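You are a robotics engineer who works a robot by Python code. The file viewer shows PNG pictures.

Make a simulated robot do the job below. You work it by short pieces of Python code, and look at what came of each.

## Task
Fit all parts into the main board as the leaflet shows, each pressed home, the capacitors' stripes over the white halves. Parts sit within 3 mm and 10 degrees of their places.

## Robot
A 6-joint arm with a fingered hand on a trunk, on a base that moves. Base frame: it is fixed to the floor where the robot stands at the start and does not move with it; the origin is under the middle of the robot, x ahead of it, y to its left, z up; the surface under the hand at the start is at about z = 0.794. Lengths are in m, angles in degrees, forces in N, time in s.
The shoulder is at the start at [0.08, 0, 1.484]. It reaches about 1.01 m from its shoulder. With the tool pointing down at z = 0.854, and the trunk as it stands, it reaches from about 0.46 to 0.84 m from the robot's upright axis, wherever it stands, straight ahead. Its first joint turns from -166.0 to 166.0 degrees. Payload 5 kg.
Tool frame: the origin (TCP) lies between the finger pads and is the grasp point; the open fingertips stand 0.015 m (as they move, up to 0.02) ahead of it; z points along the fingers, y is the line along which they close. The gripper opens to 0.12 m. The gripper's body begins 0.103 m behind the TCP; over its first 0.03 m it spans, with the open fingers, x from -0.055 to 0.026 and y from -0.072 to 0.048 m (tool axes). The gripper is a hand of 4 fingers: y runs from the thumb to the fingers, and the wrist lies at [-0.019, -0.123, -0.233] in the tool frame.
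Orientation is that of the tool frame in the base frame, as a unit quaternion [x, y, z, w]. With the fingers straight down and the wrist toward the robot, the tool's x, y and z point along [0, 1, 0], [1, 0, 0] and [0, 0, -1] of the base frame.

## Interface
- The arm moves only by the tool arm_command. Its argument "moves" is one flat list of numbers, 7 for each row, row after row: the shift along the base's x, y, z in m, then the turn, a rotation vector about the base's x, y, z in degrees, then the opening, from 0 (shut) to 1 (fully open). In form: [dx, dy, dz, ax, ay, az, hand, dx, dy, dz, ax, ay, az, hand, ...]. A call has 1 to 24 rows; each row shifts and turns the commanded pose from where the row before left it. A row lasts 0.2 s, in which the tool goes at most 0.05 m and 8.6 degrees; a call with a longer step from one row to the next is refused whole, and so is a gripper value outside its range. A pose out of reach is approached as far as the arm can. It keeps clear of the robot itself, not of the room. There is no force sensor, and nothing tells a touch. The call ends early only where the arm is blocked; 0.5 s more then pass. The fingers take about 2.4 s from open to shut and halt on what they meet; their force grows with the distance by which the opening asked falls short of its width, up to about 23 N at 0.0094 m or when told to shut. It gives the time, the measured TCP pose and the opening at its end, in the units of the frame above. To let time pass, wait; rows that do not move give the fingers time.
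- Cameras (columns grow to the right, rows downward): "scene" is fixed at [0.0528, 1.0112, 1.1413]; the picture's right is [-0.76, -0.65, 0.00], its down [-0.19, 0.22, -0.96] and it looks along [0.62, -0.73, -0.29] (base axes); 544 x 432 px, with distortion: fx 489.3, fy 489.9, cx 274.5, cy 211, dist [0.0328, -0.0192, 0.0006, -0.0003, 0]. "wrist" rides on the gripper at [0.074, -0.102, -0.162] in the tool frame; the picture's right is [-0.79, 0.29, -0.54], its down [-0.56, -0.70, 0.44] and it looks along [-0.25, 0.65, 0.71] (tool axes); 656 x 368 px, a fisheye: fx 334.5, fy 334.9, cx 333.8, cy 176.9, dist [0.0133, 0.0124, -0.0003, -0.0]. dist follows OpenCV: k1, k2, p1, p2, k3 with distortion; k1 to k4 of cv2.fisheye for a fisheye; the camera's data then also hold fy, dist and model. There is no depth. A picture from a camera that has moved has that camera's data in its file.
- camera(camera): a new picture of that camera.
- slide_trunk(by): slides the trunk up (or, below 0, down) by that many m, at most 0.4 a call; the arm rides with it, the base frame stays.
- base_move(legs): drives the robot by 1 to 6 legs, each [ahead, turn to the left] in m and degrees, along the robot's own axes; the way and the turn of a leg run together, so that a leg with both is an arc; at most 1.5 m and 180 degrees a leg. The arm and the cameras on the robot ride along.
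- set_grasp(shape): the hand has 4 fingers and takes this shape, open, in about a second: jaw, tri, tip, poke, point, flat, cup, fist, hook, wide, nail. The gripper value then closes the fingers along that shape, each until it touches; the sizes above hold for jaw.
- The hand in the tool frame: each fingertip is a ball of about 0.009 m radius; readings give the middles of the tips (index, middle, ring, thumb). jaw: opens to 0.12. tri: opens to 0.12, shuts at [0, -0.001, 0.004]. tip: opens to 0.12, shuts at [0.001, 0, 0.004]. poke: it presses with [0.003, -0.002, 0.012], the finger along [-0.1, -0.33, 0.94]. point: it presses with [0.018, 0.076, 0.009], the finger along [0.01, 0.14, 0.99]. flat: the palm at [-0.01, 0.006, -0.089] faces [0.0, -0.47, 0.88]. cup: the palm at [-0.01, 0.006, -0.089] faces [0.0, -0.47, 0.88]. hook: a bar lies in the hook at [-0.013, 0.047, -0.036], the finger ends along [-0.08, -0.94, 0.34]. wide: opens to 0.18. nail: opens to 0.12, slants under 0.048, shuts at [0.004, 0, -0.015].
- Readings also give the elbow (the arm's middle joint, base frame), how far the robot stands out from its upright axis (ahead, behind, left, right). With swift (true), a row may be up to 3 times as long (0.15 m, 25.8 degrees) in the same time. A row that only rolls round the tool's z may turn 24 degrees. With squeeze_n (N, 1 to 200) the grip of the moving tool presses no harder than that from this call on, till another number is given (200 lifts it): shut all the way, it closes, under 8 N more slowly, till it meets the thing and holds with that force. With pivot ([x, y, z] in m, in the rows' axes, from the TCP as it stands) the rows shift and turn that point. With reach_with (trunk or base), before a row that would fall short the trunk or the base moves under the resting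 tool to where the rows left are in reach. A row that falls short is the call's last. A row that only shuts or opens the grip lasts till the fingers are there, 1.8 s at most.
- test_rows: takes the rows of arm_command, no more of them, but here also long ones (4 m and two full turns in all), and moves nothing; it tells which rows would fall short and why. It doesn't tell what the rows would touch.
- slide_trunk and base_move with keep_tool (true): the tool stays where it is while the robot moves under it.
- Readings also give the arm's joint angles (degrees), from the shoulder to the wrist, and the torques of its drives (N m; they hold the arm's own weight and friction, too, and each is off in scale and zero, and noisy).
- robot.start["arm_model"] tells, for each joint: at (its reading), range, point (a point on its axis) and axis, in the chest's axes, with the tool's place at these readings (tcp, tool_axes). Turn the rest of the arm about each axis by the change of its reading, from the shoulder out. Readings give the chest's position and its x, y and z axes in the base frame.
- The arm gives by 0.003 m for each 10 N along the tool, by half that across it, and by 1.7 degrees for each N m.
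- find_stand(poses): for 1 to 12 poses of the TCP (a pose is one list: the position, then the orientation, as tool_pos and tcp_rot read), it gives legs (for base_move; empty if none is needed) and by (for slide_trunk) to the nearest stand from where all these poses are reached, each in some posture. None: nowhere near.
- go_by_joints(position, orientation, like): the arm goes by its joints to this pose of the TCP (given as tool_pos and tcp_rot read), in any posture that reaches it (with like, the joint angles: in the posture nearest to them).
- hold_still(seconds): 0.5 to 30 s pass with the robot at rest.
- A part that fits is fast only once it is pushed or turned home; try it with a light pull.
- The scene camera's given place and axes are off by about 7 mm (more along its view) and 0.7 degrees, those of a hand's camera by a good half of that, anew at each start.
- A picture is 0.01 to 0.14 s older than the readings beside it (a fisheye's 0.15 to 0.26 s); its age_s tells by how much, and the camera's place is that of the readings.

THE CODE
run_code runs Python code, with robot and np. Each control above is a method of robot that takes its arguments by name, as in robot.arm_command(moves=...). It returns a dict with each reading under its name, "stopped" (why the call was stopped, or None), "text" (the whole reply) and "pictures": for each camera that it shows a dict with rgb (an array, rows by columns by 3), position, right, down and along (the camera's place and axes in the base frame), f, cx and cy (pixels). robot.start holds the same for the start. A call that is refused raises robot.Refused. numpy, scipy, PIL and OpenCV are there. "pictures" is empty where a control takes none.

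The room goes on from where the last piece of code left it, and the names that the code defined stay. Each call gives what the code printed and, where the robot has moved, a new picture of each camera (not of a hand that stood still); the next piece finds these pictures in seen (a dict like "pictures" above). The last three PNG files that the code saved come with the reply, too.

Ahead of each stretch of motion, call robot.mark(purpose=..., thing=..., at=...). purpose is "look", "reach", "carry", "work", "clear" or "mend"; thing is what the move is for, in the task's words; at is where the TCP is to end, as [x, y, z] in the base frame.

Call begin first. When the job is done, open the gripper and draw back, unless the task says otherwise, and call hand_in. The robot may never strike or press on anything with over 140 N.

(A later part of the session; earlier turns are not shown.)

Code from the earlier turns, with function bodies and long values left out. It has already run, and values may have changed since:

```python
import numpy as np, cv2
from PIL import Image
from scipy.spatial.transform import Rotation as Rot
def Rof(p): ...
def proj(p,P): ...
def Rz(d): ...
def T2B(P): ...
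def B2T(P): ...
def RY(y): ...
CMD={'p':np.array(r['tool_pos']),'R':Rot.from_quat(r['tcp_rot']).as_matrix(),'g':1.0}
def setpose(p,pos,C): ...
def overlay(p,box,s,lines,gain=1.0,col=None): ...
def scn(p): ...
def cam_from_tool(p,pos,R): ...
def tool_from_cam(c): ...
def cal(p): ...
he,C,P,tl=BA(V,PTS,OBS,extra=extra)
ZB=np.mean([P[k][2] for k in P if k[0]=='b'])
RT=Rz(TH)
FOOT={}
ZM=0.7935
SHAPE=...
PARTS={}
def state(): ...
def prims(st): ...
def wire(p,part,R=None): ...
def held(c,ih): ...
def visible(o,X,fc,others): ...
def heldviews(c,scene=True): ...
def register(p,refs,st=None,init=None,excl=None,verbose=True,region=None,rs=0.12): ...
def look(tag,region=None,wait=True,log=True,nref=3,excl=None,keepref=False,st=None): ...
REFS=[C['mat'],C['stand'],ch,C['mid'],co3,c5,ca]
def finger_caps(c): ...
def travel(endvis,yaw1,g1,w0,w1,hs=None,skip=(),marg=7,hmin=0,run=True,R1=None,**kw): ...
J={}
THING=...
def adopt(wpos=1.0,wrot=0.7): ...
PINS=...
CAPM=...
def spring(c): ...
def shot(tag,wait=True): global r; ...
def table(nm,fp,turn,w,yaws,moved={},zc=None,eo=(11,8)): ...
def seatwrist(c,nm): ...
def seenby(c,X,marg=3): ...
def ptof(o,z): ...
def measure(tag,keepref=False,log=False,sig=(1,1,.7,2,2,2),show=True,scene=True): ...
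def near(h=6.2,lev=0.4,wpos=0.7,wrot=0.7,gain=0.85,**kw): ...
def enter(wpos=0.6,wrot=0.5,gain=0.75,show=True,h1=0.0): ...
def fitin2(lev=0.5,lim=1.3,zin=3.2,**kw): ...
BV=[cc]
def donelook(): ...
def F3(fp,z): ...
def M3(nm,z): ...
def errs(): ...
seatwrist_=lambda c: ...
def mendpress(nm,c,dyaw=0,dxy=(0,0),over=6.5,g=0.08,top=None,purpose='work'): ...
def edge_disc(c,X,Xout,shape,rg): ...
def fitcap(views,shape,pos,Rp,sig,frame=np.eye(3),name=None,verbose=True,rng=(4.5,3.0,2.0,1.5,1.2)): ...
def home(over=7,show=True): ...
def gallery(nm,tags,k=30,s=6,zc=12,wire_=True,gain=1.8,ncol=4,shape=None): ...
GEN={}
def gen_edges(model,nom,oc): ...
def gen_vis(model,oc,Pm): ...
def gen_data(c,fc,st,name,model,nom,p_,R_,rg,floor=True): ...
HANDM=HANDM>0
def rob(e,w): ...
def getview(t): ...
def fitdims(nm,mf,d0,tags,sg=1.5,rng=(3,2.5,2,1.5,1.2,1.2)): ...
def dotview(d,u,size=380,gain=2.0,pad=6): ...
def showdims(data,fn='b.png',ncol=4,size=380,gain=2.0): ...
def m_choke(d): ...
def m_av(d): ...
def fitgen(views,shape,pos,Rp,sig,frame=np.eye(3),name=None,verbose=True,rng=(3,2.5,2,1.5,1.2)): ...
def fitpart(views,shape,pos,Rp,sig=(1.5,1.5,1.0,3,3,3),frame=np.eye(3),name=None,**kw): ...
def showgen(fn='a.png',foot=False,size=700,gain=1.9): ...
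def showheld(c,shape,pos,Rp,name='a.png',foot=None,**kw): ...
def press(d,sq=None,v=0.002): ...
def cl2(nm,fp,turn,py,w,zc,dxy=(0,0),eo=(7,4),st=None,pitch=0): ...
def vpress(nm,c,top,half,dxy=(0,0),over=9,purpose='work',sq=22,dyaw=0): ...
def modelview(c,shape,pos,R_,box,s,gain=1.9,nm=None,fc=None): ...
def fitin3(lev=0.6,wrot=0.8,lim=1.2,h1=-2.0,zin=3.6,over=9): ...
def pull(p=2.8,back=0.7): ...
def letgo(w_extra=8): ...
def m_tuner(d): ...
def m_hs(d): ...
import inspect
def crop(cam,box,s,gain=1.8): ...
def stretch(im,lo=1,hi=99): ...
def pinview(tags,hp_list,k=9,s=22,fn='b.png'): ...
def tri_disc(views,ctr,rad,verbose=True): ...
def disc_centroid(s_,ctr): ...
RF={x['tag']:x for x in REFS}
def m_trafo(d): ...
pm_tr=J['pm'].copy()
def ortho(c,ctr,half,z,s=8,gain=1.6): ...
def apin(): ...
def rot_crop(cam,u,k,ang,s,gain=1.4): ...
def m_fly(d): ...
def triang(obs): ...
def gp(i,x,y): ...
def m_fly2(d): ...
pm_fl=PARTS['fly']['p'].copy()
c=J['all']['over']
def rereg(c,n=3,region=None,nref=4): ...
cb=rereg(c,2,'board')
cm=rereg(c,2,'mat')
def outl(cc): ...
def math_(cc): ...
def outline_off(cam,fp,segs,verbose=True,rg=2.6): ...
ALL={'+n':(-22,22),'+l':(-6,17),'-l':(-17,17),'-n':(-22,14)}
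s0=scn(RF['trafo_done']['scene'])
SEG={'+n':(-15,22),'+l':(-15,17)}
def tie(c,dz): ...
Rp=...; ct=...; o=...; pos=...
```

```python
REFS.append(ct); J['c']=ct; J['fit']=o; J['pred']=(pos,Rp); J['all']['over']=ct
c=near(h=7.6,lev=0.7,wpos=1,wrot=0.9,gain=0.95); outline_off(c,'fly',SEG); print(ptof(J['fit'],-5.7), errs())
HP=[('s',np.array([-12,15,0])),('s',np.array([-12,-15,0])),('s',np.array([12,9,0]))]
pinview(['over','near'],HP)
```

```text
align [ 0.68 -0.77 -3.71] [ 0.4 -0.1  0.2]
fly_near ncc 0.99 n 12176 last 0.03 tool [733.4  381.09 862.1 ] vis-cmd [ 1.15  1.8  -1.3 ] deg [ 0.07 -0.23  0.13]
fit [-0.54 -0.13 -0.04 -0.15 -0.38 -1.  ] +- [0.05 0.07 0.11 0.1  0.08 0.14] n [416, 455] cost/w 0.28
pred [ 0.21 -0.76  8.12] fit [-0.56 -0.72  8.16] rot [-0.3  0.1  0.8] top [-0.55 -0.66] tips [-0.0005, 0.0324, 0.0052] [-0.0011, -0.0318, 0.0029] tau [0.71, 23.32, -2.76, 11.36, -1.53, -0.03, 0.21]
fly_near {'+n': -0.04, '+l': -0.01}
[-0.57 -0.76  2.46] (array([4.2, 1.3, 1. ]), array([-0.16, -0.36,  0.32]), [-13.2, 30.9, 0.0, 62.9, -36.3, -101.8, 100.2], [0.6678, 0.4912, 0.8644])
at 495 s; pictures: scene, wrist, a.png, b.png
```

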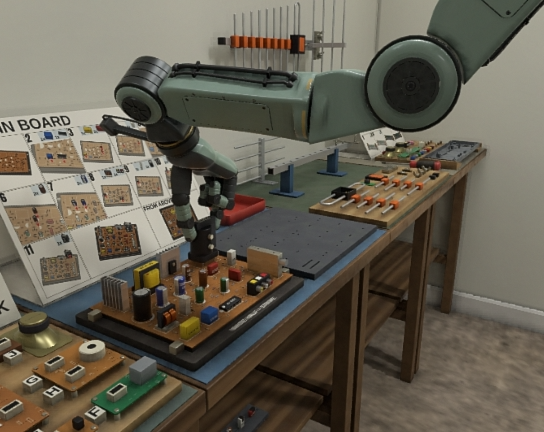

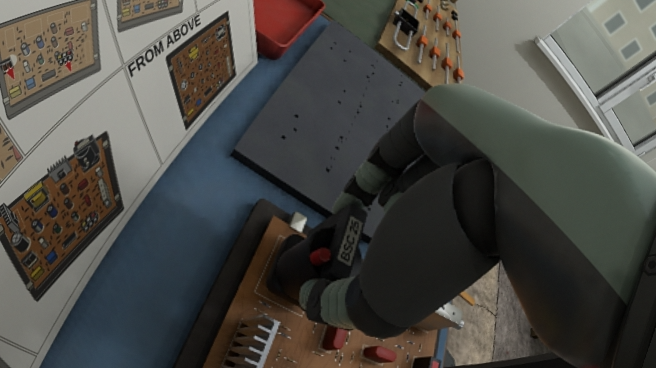

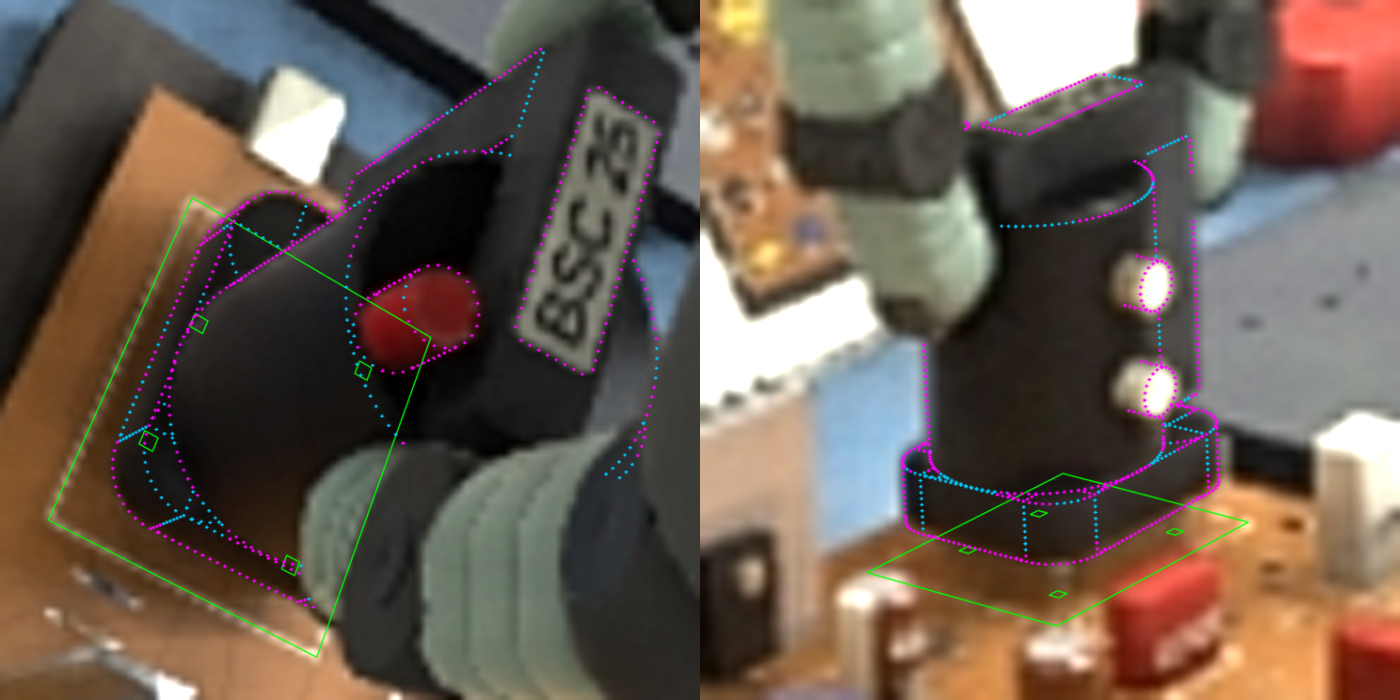

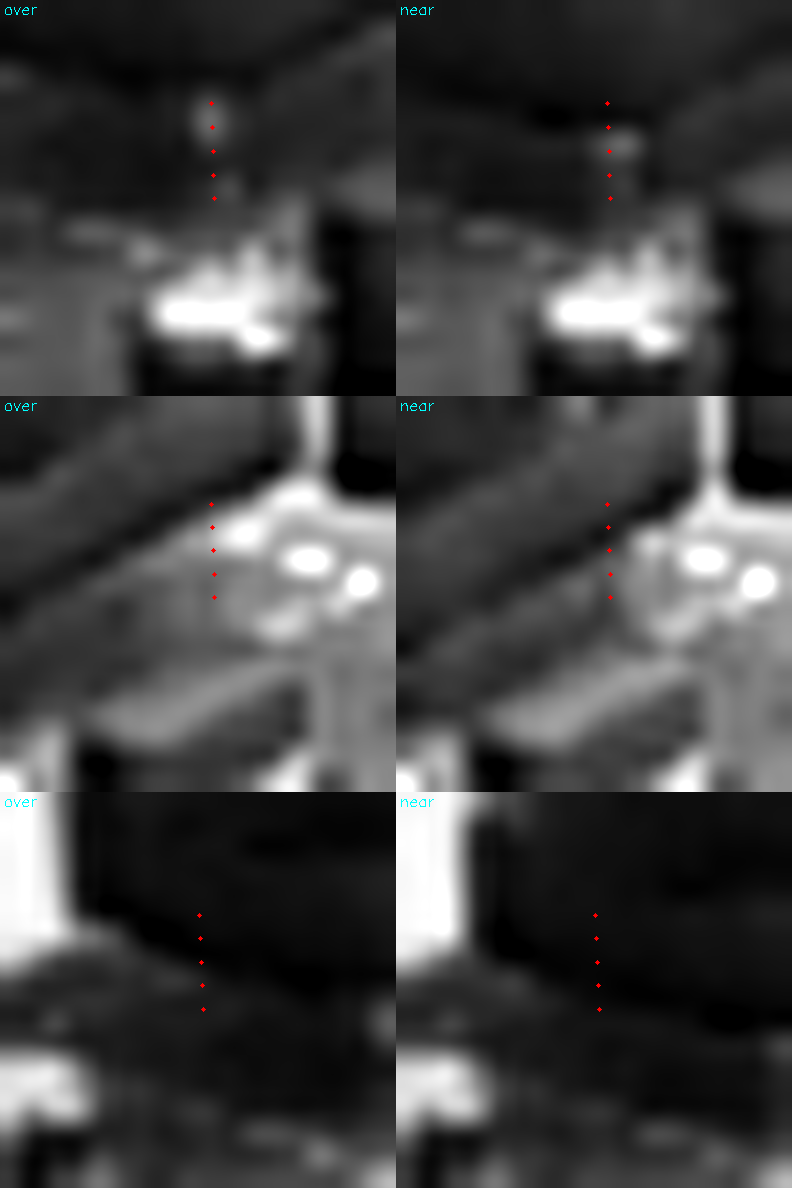

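```python
c=near(h=6.8,lev=0,wpos=1,wrot=0.6,gain=0.85,show=False); e=ptof(J['fit'],-5.7); print(e); outline_off(c,'fly',SEG)
if np.hypot(*e[:2])<0.7:
    z=enter(wpos=0.9,wrot=0.6,h1=-0.5); J['cmd0']=B2T(CMD['p'])*1000
else: showgen('a.png',foot=True)
```

```text
align [ 0.53  0.75 -1.36] [ 0.   0.  -0.4]
fly_near ncc 0.99 n 11943 last 0.04 tool [734.39 381.81 860.84] vis-cmd [ 1.69  1.88 -1.2 ] deg [ 0.06 -0.21  0.46]
fit [-0.1   0.02 -0.15  0.   -0.62 -0.4 ] +- [0.05 0.07 0.1  0.1  0.08 0.14] n [411, 474] cost/w 0.28
pred [ 0.41 -0.01  6.9 ] fit [-0.09 -0.03  7.05] rot [-0.3  0.6  0.7] top [0.02 0.02] tips [-0.0005, 0.0324, 0.0052] [-0.0011, -0.0318, 0.0029] tau [1.3, 22.68, -2.6, 11.09, -1.28, -0.01, 0.15]
[-0.15 -0.05  1.35]
fly_near {'+n': 0.06, '+l': -0.02}
last corr [ 0.03  0.05 -0.7 ] [ 0.  -0.  -0.6]
fly_in ncc 0.99 n 11880 last 0.02 tool [734.88 382.03 856.94] vis-cmd [2.15 2.06 2.44] deg [ 0.01 -0.31  0.59]
fit [-0.01  0.08 -0.4  -0.08 -0.75 -0.54] +- [0.05 0.08 0.11 0.1  0.08 0.14] n [388, 432] cost/w 0.29
pred [0.57 0.15 3.13] fit [0.06 0.02 3.54] rot [-0.4  1.   0.7] top [0.24 0.09] tips [-0.0005, 0.0324, 0.0052] [-0.0011, -0.0318, 0.0029] tau [1.07, 18.55, -2.85, 8.8, -0.2, 0.08, 0.13]
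entered to 3.1 spring 3.6
at 498 s; pictures: scene, wrist, a.png
```

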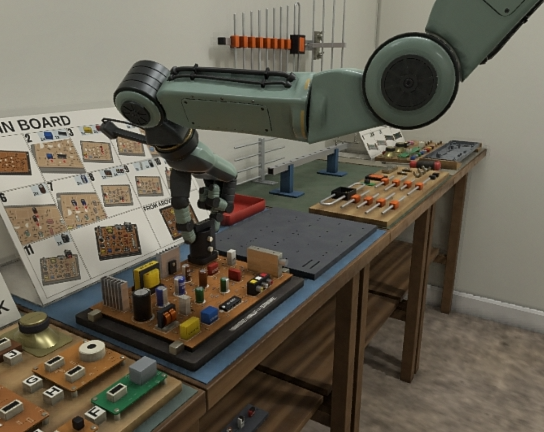

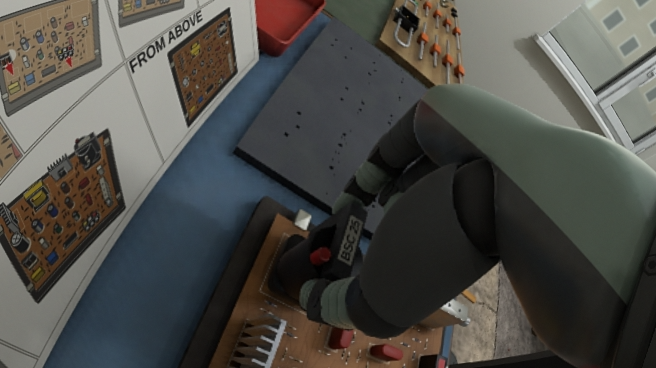

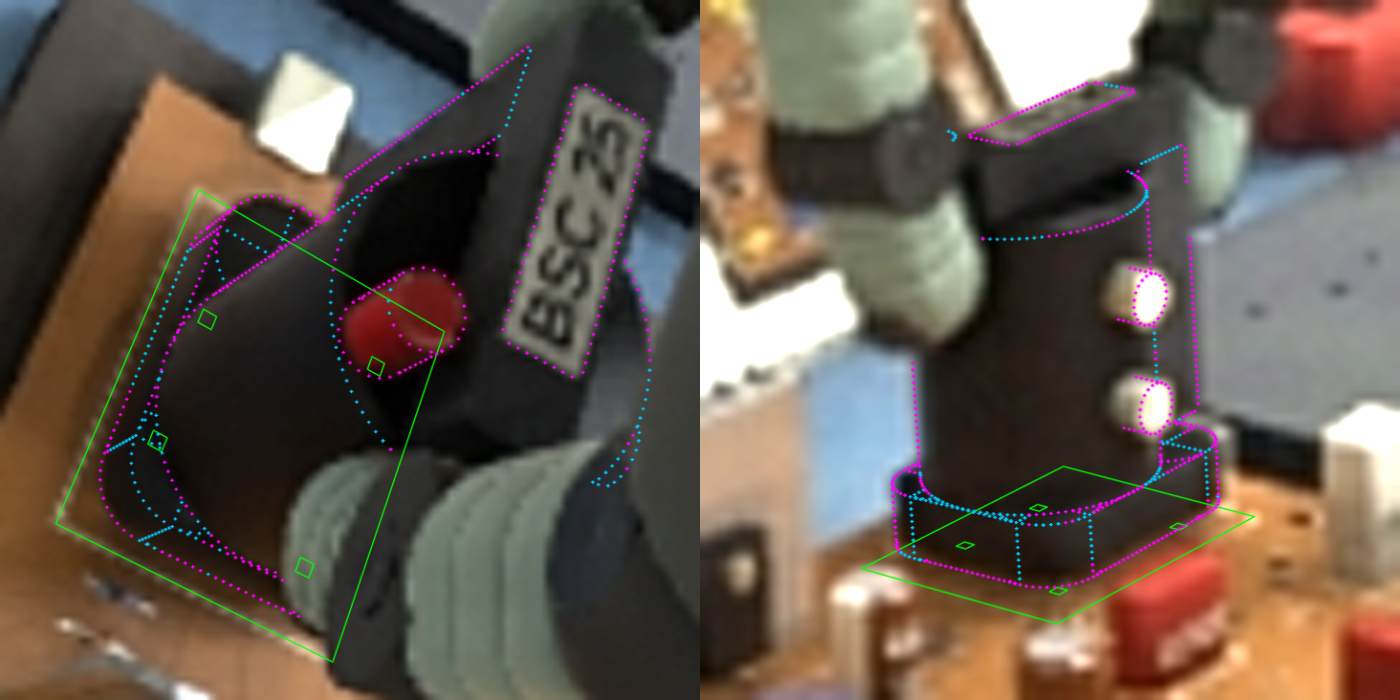

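```python
adopt(0.8,0.8)
press([-0.8,-0.2,-(3.5+9-3.6)],sq=23); c=measure('home',sig=(.6,.6,1.5,2,2,1.5)); print('spring',spring(c)); J['home']=c
```

```text
fly_home ncc 0.98 n 12177 last 0.03 tool [734.   382.17 853.07] vis-cmd [2.08 2.4  7.46] deg [-0.03 -0.18  0.38]
fit [ 0.27  0.08 -0.87  0.03  1.05 -0.16] +- [0.05 0.08 0.11 0.11 0.08 0.13] n [408, 480] cost/w 0.35
pred [-0.82  0.15 -0.42] fit [0.14 0.06 0.44] rot [-0.4 -0.1  0.5] top [0.12 0.14] tips [-0.0005, 0.0324, 0.0052] [-0.0011, -0.0318, 0.0029] tau [1.59, 13.99, -2.58, 6.88, 0.55, 0.18, 0.08]
spring 8.660380625481935
at 499 s; pictures: scene, wrist, a.png
```

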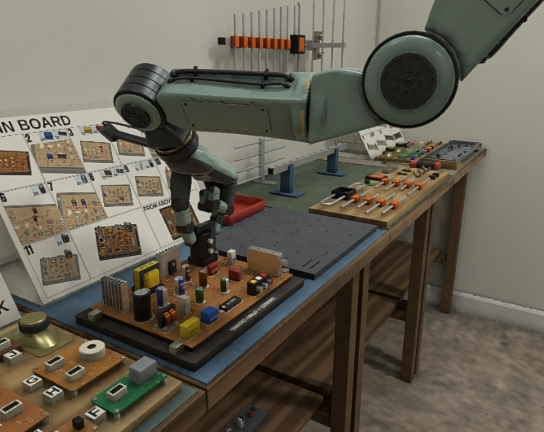

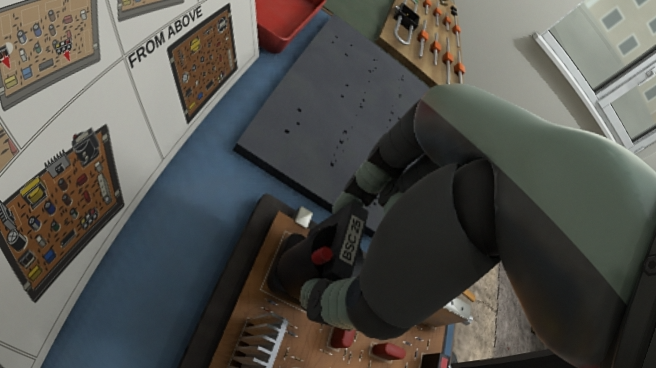

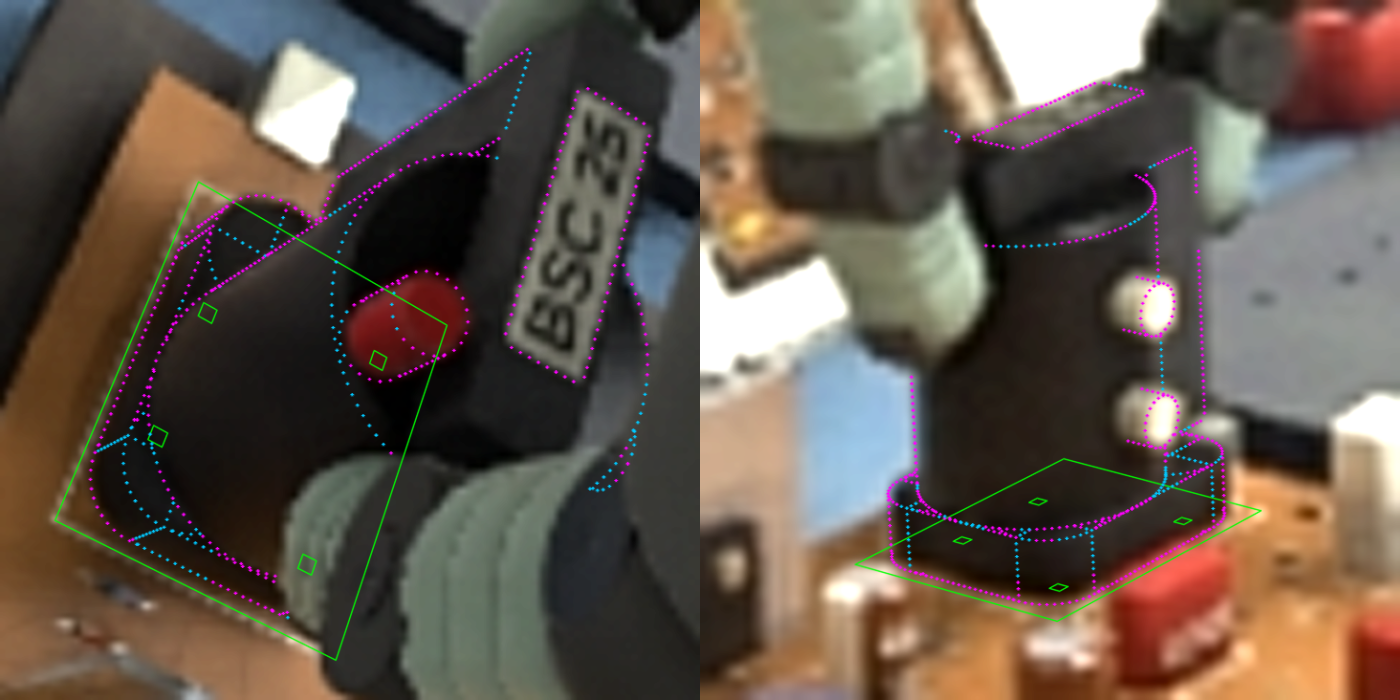

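```python
c2=pull(p=3.3)
tilt=np.degrees(Rot.from_matrix(J['fit'][1]).as_rotvec())
if J['fit'][0][2]-J['tgt'][2]<0.9 and np.abs(tilt[:2]).max()<1.3:
    letgo(7); c=donelook()
    o=fitpart(heldviews(c),'fly',J['tgt'],Rz(0),sig=(1,1,1.5,2,2,2),name='fly',rng=(1.5,1.2,1)); print((o[0]-J['tgt']).round(2),np.degrees(Rot.from_matrix(o[1]).as_rotvec()).round(1)); showgen('a.png',foot=True)
```

```text
fly_pull ncc 0.99 n 12254 last 0.02 tool [733.57 381.84 854.56] vis-cmd [ 1.09  1.93 -3.01] deg [0.01 0.28 0.42]
fit [ 0.57 -0.08  0.53  0.3   1.79 -0.09] +- [0.05 0.07 0.11 0.1  0.08 0.13] n [411, 446] cost/w 0.38
pred [-1.66 -0.14  1.08] fit [0.1  0.09 0.53] rot [-0.1 -0.4  0.5] top [0.03 0.11] tips [-0.0005, 0.0324, 0.0052] [-0.0011, -0.0318, 0.0029] tau [1.19, 25.9, -2.88, 12.81, -1.9, 0.06, 0.33]
pull: tool rose 1.49 spring -1.8
t 502.1 grip w 0.0599 tips [-0.0001, 0.0393, 0.0046] [0.0002, -0.0397, 0.0023] err [1.7 1.6 2.1] None
fly_done ncc 0.98 n 12372 last 0.03 tool [734.03 382.07 856.82] vis-cmd [ 1.55  2.16 -0.74] deg [0.14 0.15 0.21]
fit [-0.11  0.04  0.45  0.03 -0.41  0.61] +- [0.05 0.07 0.11 0.1  0.08 0.14] n [407, 437] cost/w 0.33
[0.16 0.06 0.45] [ 0.  -0.4  0.6]
at 502 s; pictures: scene, wrist, a.png
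```

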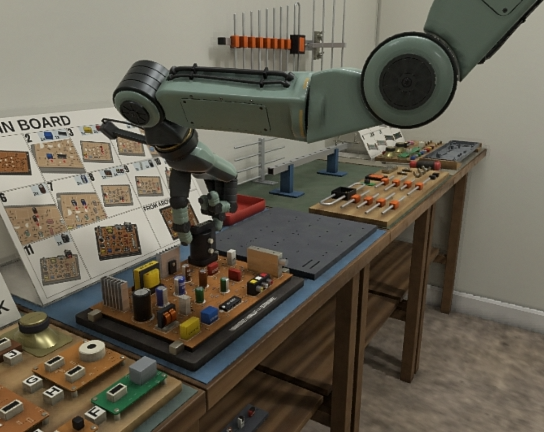

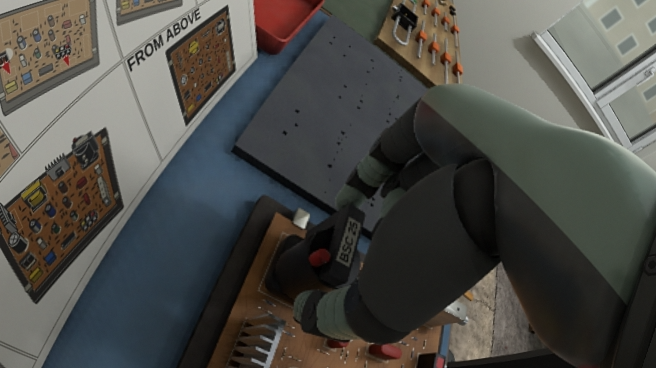

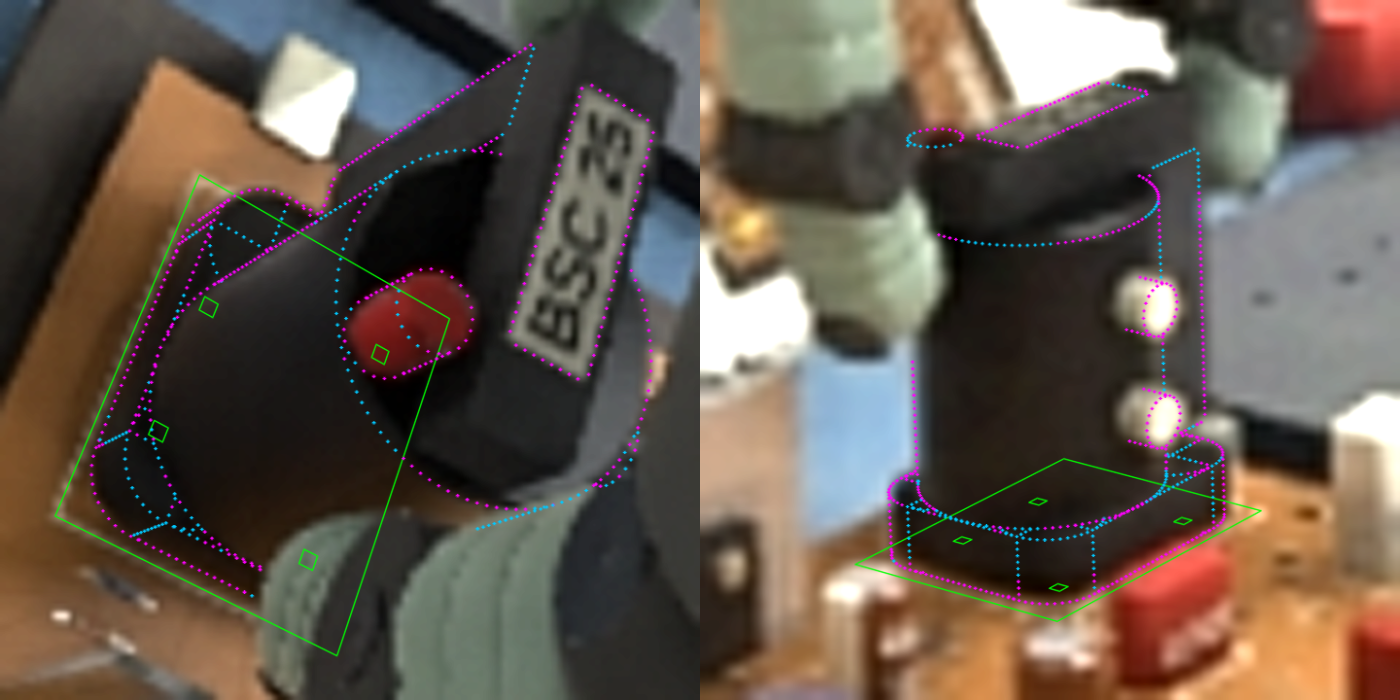

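```python
HM=cv2.dilate(HANDM.astype(np.uint8),np.ones((25,25),np.uint8)); cv2.circle(HM,(305,325),62,1,-1); cv2.circle(HM,(345,195),45,1,-1)
pts=[]
for nm,v in PARTS.items():
    top=max(q[4] for q in SHAPE[v['shape']]); pts+= [v['p'],v['p']+[0,0,top]]
pts=np.array(pts); print({k:(v['p'].round(0).tolist(),v['on']) for k,v in PARTS.items()})
dist=cv2.distanceTransform(np.pad(1-HM,1).astype(np.uint8),cv2.DIST_L2,3)[1:-1,1:-1]; best=[]
for yaw in (-45,-30,-15,0,15):
  for n_ in range(560,740,20):
    for l_ in range(280,440,20):
        for z in (900,920,940,960,980):
            k=cam_from_tool(c,T2B(np.array([n_,l_,z])/1000),RY(yaw)); u=proj(k,T2B(pts/1000))
            if (u<0).any() or (u[:,0]>655).any() or (u[:,1]>367).any(): continue
            m=dist[u[:,1].astype(int),u[:,0].astype(int)].min()
            if m>8: best.append((np.linalg.norm(B2T(k['position'])*1000-pts,axis=1).mean(),m,yaw,n_,l_,z))
best.sort(); print(np.array(best[:14]).round(0))
```

```text
{'green1': ([644.0, 502.0, 803.0], 'board'), 'green2': ([634.0, 456.0, 803.0], 'board'), 'brown1': ([709.0, 458.0, 803.0], 'board'), 'brown2': ([673.0, 460.0, 803.0], 'board'), 'blue1': ([687.0, 498.0, 803.0], 'board'), 'blue2': ([685.0, 537.0, 803.0], 'board'), 'red1': ([688.0, 416.0, 803.0], 'board'), 'red2': ([644.0, 416.0, 803.0], 'board'), 'white2': ([640.0, 539.0, 803.0], 'board'), 'yellow': ([596.0, 578.0, 803.0], 'board'), 'relay': ([598.0, 537.0, 803.0], 'board'), 'big': ([681.0, 578.0, 803.0], 'board'), 'av': ([592.0, 426.0, 803.0], 'board'), 'choke': ([636.0, 578.0, 803.0], 'board'), 'trafo': ([737.0, 514.0, 803.0], 'board'), 'tuner': ([618.0, 368.0, 803.0], 'board'), 'hs1': ([735.0, 572.0, 803.0], 'board'), 'hs2': ([744.0, 454.0, 803.0], 'board'), 'fly': ([735.0, 386.0, 803.0], 'board'), 'ic': ([600.0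, 488.0, 803.0], 'board'), 'white1': ([684.0, 370.0, 803.0], 'board')}
[[296.  13. -15. 600. 360. 900.]
 [299.   8. -45. 580. 400. 920.]
 [303.  16.   0. 620. 340. 900.]
 [306.  15. -15. 580. 360. 900.]
 [306.   9. -45. 560. 400. 920.]
 [307.  19.  15. 660. 320. 900.]
 [308.  20. -30. 580. 380. 920.]
 [309.  11. -45. 600. 380. 940.]
 [311.  11.   0. 640. 340. 920.]
 [312.  16. -15. 600. 360. 920.]
 [313.  12.   0. 600. 340. 900.]
 [315.  11. -45. 580. 380. 940.]
 [315.  14.  15. 640. 320. 900.]
 [316.  11.  15. 680. 320. 920.]]
at 502 s; pictures: none, as the robot has not moved
```

```python
endv=np.array([600.,365,930]); robot.mark(purpose='clear',thing=THING['fly'],at=[float(x) for x in T2B(endv/1000)])
travel(endv,-20,0.8,CMD['g']*120,96,up0=28,dn1=-3,marg=12)
c=look('final',log=False); J['final']=c
Image.fromarray(crop(c,(0,60,380,368),4,1.5)).save('a.png')
s_=scn(c['scene']); Image.fromarray(crop(s_,(70,210,310,360),7,1.4)).save('b.png')
```

```text
h 931 rows 13 ends [2.7, 74.4]
ik ok True lo [ -13.   -4.    0.   61.  -39. -109.   24.] hi [ -5.  32.   0. 122. -16. -85. 102.]
t 505.2 T [0.6004 0.3645 0.9328] err mm [1.1 0.3 1.6] deg [-0.11 -0.05  0.67] w 0.0935 tau [1.27, 10.42, -2.62, 11.53, -0.24, 1.49, 0.21]
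final ncc 0.95 n 16016 last 0.04 tool [601.29 363.93 930.64] vis-cmd [ 2.05 -0.29 -0.54] deg [0.01 0.   0.45]
at 506 s; pictures: scene, wrist, a.png, b.png
```

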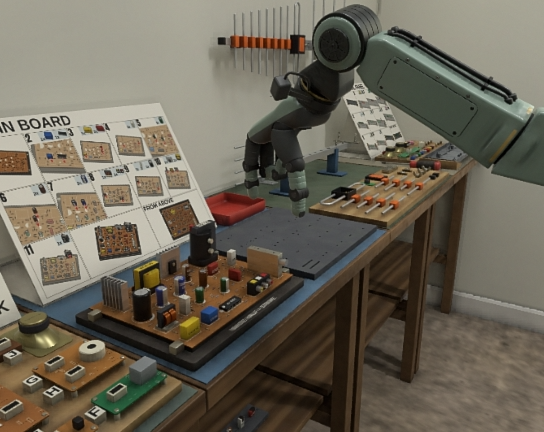

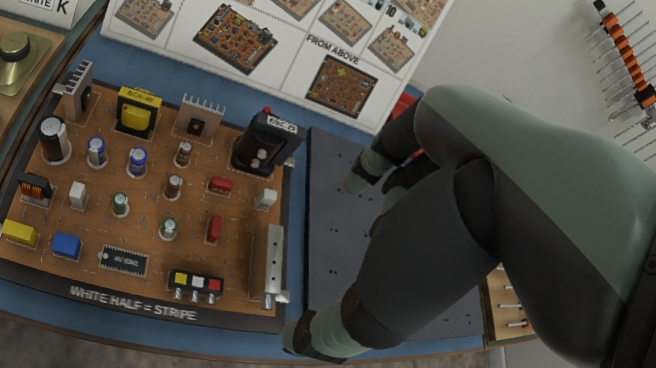

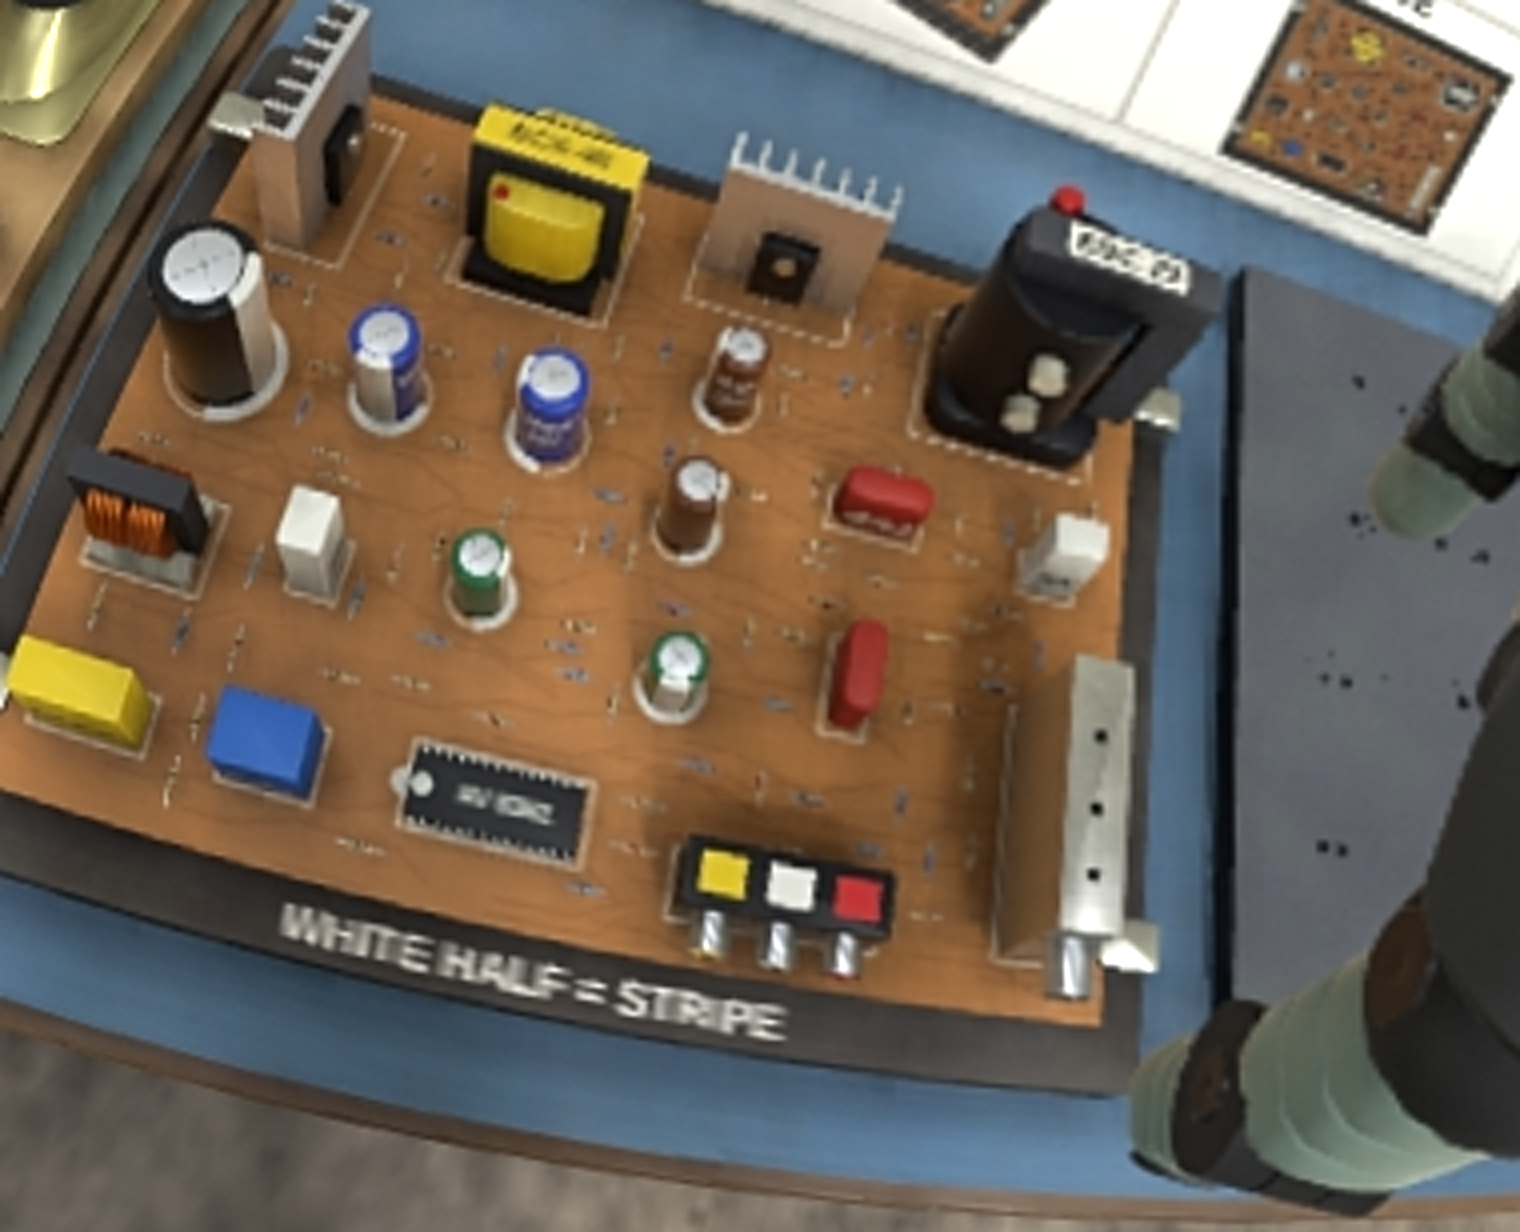

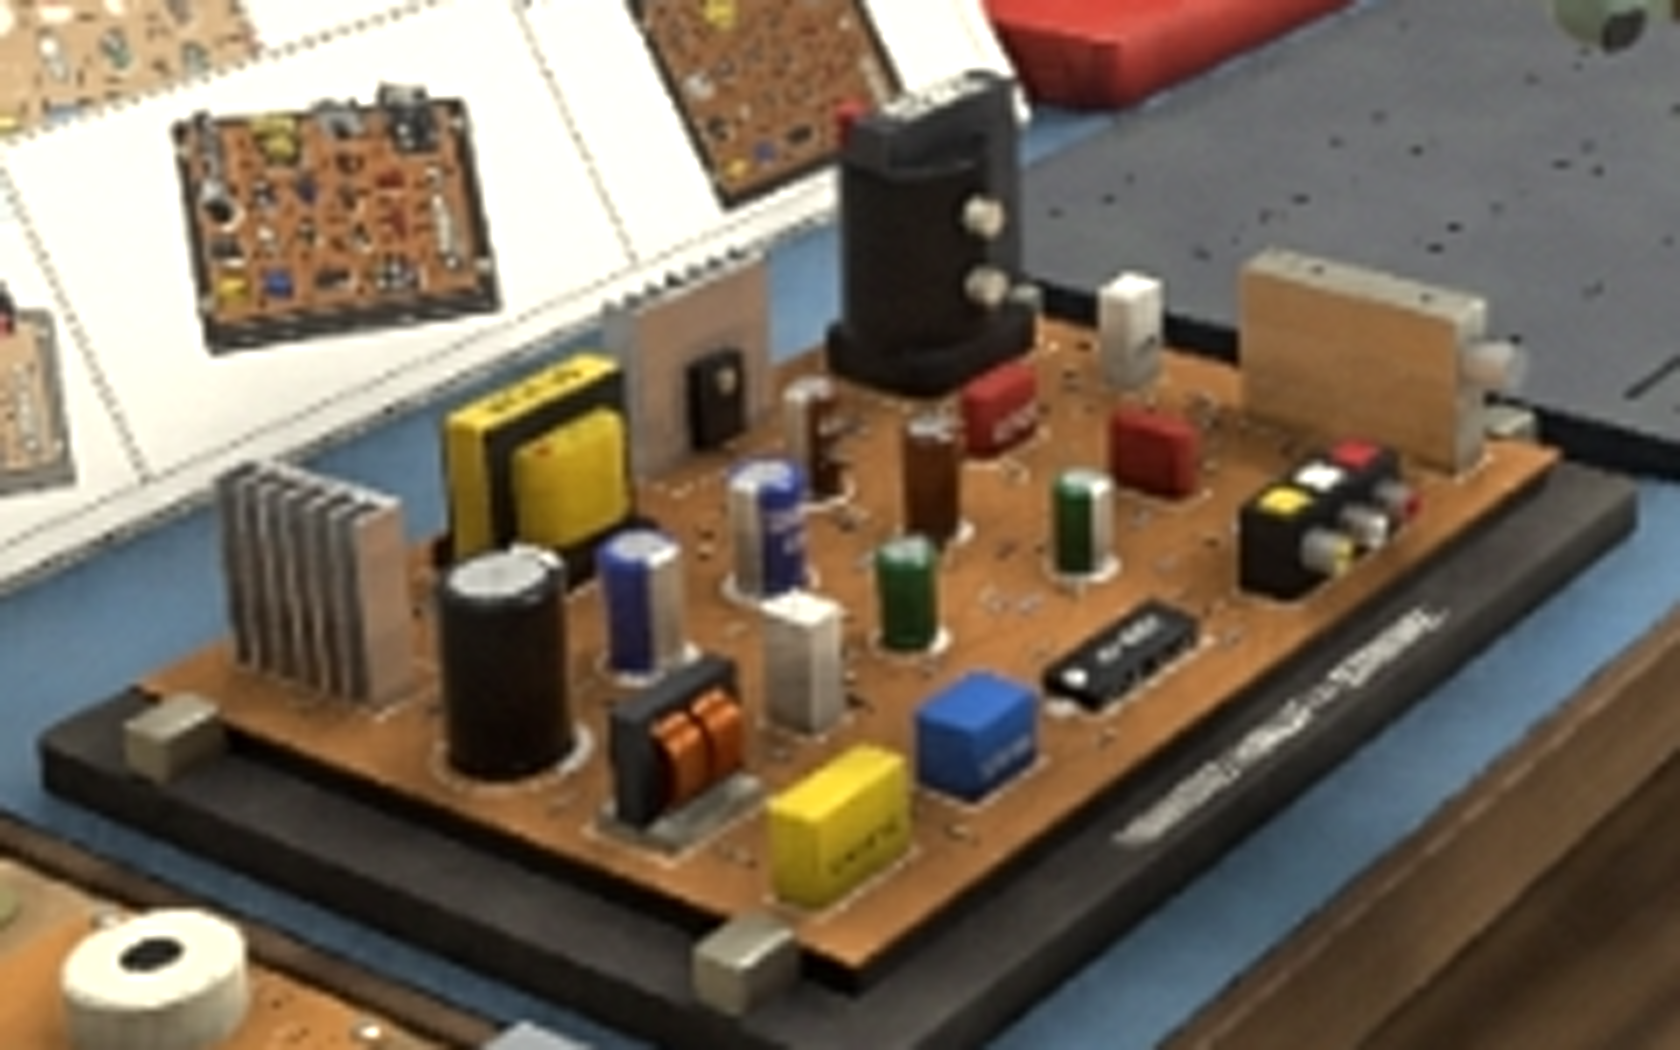

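```python
c=J['final']; st=state(); V=[(c,finger_caps(c),st),(scn(c['scene']),finger_caps(c),st)]; RES={}
import io,contextlib
for nm,v in PARTS.items():
    sh=v['shape']; kw={'rng':(1.5,1.2,1.0)} if sh in GEN else {}
    try:
        with contextlib.redirect_stdout(io.StringIO()): o=fitpart(V,sh,v['p'],Rz(v['yaw']),sig=(.8,.8,1.5,2,2,2),name=nm,**kw)
        RES[nm]=o; print('%-7s'%nm,(o[0]-v['p']).round(2),np.degrees(Rot.from_matrix(o[1]@Rz(-v['yaw'])).as_rotvec()).round(1),round(float(o[2]),2))
    except Exception as e: print(nm,'ERR',e)
s_=V[1][0]; ims=[]
for nm,v in PARTS.items():
    top=max(q[4] for q in SHAPE[v['shape']]); u=proj(s_,T2B((v['p']+[0,0,top/2])/1000))[0].round().astype(int); k=max(14,int(top*0.45)+3)
    im=cv2.resize(overlay(s_,(u[0]-k,u[1]-k,u[0]+k,u[1]+k),12,wire(s_,v),1.6),(270,270),interpolation=cv2.INTER_AREA); cv2.putText(im,nm,(3,14),0,0.5,(0,255,255)); ims.append(im)
Image.fromarray(np.vstack([np.hstack(ims[i:i+7]) for i in (0,7,14)])).save('a.png')
```

```text
green1  [-0.09  0.22  0.35] [ 0.5 -0.2  0.8] 0.19
green2  [-0.54  0.    1.18] [-0.4 -0.6 -0.3] 0.1
brown1  [-0.   -0.17  0.19] [-0.5  0.1 -1. ] 0.25
brown2  [-0.71  0.67  1.25] [ 0.  -0.2  1.8] 0.25
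blue1   [-0.04 -0.91 -0.12] [-1.7  0.3 -1. ] 0.24
blue2   [-0.42 -0.19  0.87] [-0.6  0.  -1.7] 0.21
red1    [-0.11  0.13  0.93] [-0.7  0.2 -0.4] 0.25
red2    [ 0.44 -0.27  0.5 ] [ 2.  -0.1  0.5] 0.33
white2  [-0.18 -1.29  0.19] [-2.4 -0.7 -0.5] 0.37
yellow  [-0.32 -0.37  0.05] [-0.4  0.8 -0.1] 0.21
relay   [-0.19 -0.38  0.45] [-0.9 -0.4  0.6] 0.17
big     [-0.66 -0.14  0.81] [-0.1  0.6  1.8] 0.28
av      [-0.03  0.15  0.47] [ 0.5 -1.7  0.4] 0.23
choke   [-0.27 -0.09  0.61] [ 0.3  0.2 -0.1] 0.21
trafo   [-0.41  0.24  0.59] [ 0.6 -0.1  0.4] 0.22
tuner   [-0.03 -0.07  0.23] [-0.6  0.  -0.1] 0.2
hs1     [-0.3  -0.25  0.51] [-0.   0.4 -0.2] 0.28
hs2     [0.07 0.1  0.58] [ 0.4 -0.8 -0.4] 0.22
fly     [-0.39  0.24  1.15] [ 0.3 -0.5  0. ] 0.23
ic      [-0.58 -0.02  0.41] [ 0.1 -4.1  0.5] 0.31
white1  [-0.36  1.06  0.88] [ 0.7  1.1 -0.1] 0.31
at 506 s; pictures: a.png
```

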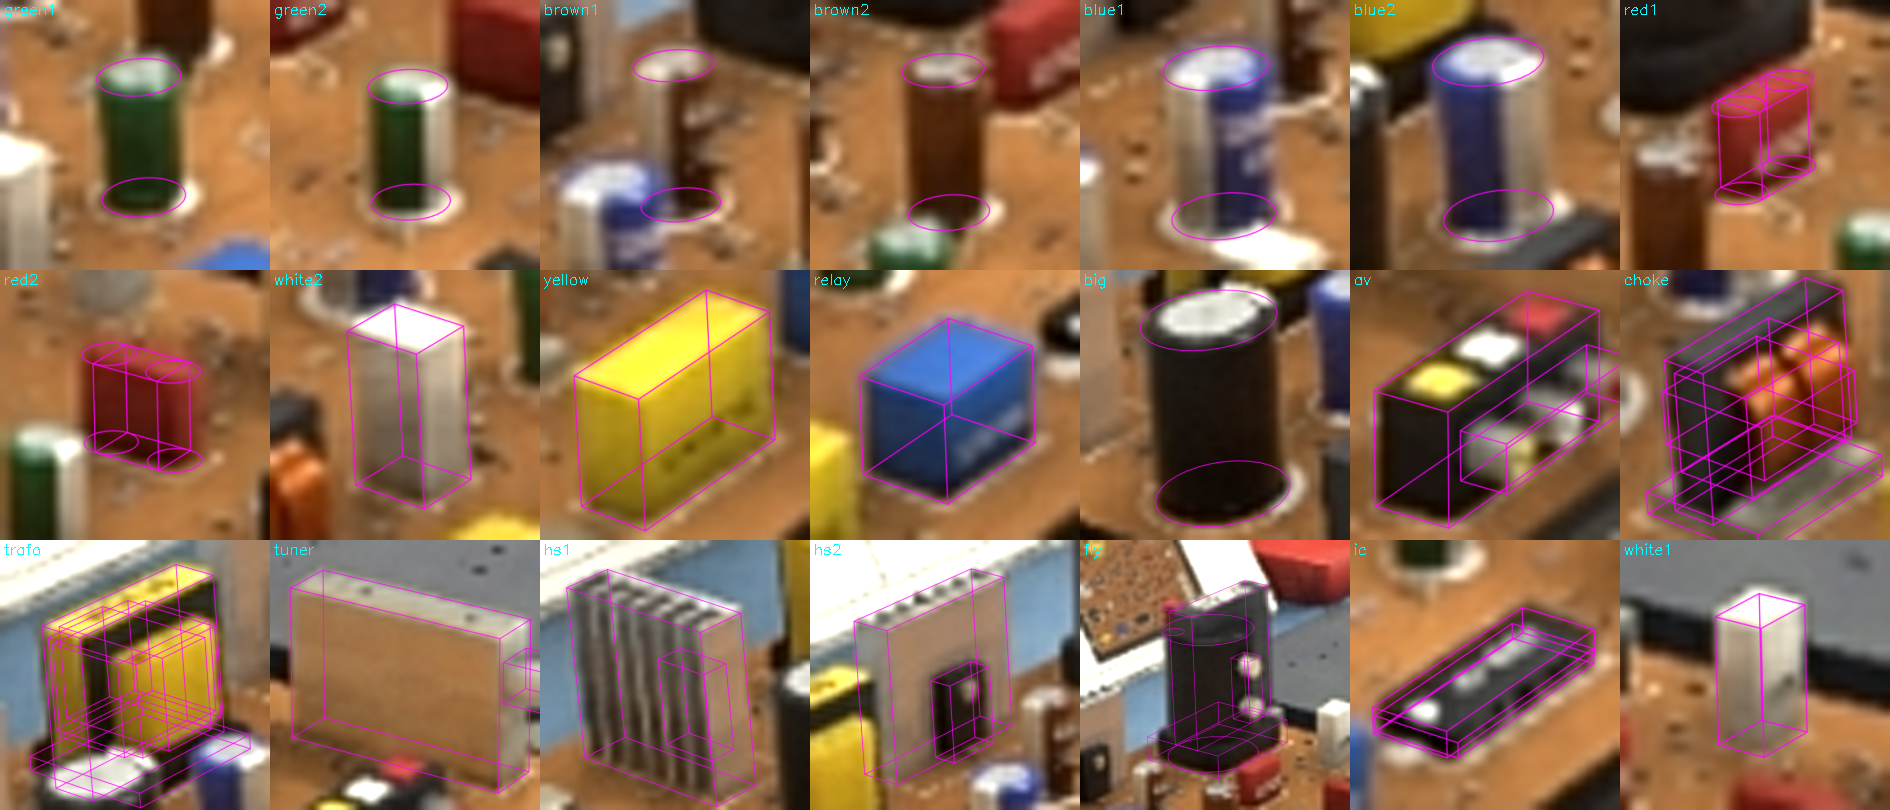

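```python
print({k:{a:b for a,b in v.items() if a!='old'} for k,v in CAPM.items()})
ALLV={x['tag']:x for x in REFS+BV}; ALLV['final']=J['final']; ALLV['big_top']=c2 if c2['tag']=='big_top' else ALLV['hs1_done']
late=['blue2_done','choke_over','choke_done','av_over','av_done','tuner_over','tuner_done','big_over','big_done','hs1_over','hs1_done','hs2_over','hs2_done','trafo_over','trafo_done','fly_done','final']
def disc_ok(cam,nm,ctr,rad):
    a=np.linspace(0,2*np.pi,12); X=ctr+np.c_[np.cos(a),np.sin(a),0*a]*(rad+1.5); u=proj(cam,T2B(X/1000))
    if (u<3).any() or (u[:,0]>652).any() or (u[:,1]>364).any(): return False
    if HANDM[u[:,1].astype(int),u[:,0].astype(int)].any(): return False
    return visible(B2T(cam['position'])*1000,X,finger_caps(cam),[q for q in prims(cam['state']) if q[0] in PARTS and q[0]!=nm]).all()
TRI={}
for nm in ['green1','green2','brown1','brown2','blue1','blue2']:
    v=PARTS[nm]; m=CAPM[v['shape']]; ctr=v['p']+[0,0,m['hd']]; vs=[ALLV[t] for t in late if t in ALLV and disc_ok(ALLV[t],nm,ctr,m['rd'])]
    print(nm); x=tri_disc(vs,ctr+[0,0,.5],m['rd']); TRI[nm]=x; print(nm,'=>',(x-np.r_[ctr,m['rd']]).round(2))
```

```text
{'green': {'R': 6.15, 'H': 20.4, 'rt': 1.0, 'rb': 0.6, 'z0': 0.0, 'rd': 4.38, 'hd': 20.5, 'half': 34.3, 'Rn': 6.25, 'Hn': 20}, 'brown': {'R': 6.3, 'H': 25.4, 'rt': 1.0, 'rb': 0.6, 'z0': 0.0, 'rd': 4.53, 'hd': 25.5, 'half': 33.8, 'Rn': 6.5, 'Hn': 25}, 'blue': {'R': 7.8, 'H': 25.45, 'rt': 0.8, 'rb': 0.75, 'z0': 0.0, 'rd': 5.62, 'hd': 25.55, 'half': 33.6, 'Rn': 8, 'Hn': 25}, 'big': {'R': 12.4, 'H': 36.7, 'rt': 1.5, 'rb': 1.0, 'z0': 0.0, 'rd': 8.9, 'hd': 36.9, 'half': 34, 'Rn': 12.5, 'Hn': 36}}
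green1
   blue2_done [-83.  19. 163.] d [ 0.03 -0.05  0.01] 60 0.13
   tuner_over [-104. -227.  182.] d [ 0.04 -0.66  0.21] 37 0.21
   big_over [ 29. -46. 182.] d [-0.09  0.09 -0.01] 60 0.13
   big_done [ 34. -52. 172.] d [-0.02  0.1   0.02] 60 0.12
   hs1_over [  9. -17. 189.] d [ 0.03 -0.06 -0.04] 60 0.09
   hs1_done [ 12. -31. 169.] d [ 0.03 -0.03 -0.03] 60 0.1
   final [-110.  -33.  269.] d [-0.09  0.    0.03] 60 0.16
green1 => [ 0.12  0.29  0.01 -0.04]
green2
   big_over [ 40.  -0. 182.] d [ 0.01  0.02 -0.05] 60 0.12
   big_done [ 45.  -6. 172.] d [-0.   -0.04 -0.01] 60 0.08
   final [-99.  13. 268.] d [-0.04  0.07  0.12] 54 0.17
green2 => [-0.26  0.09  0.26 -0.06]
brown1
   blue2_done [-147.   64.  158.] d [-0.02 -0.03 -0.03] 58 0.15
   final [-174.   12.  263.] d [0.02 0.06 0.05] 52 0.21
brown1 => [-0.06 -0.2   0.28 -0.2 ]
brown2
   big_over [  2.  -5. 178.] d [ 0.   -0.05 -0.02] 60 0.1
   big_done [  6. -10. 167.] d [-0.02 -0.05 -0.02] 60 0.08
   final [-138.    9.  264.] d [0.06 0.18 0.06] 58 0.21
brown2 => [-0.12  0.66 -0.44 -0.06]
blue1
   big_over [-13. -42. 177.] d [-0.02 -0.04 -0.06] 60 0.11
   big_done [ -8. -47. 167.] d [ 0.05 -0.02  0.  ] 59 0.14
   hs1_over [-33. -13. 184.] d [-0.01 -0.    0.02] 60 0.1
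   hs1_done [-30. -27. 164.] d [-0.04  0.01 -0.01] 60 0.06
   trafo_over [-47.  91. 176.] d [ 0.05 -0.01  0.05] 57 0.15
   final [-152.  -28.  264.] d [-0.05  0.12  0.08] 53 0.21
blue1 => [ 0.07 -0.37  0.01 -0.11]
blue2
   blue2_done [-124.  -16.  158.] d [-0.07  0.06  0.05] 58 0.15
   big_over [-11. -81. 177.] d [ 0.04 -0.01  0.02] 58 0.14
   big_done [ -6. -87. 167.] d [ 0.03  0.04 -0.01] 57 0.11
   hs1_over [-32. -53. 184.] d [ 0.03  0.01 -0.03] 60 0.11
   hs1_done [-29. -66. 164.] d [-0.03 -0.   -0.05] 58 0.17
   trafo_over [-46.  52. 176.] d [ 0.02 -0.05 -0.01] 60 0.15
   trafo_done [-47.  54. 166.] d [ 0.01 -0.06  0.03] 60 0.13
   final [-150.  -68.  263.] d [-0.13 -0.02  0.03] 55 0.16
blue2 => [ 0.22  0.26  0.21 -0.11]
at 506 s; pictures: none, as the robot has not moved
```

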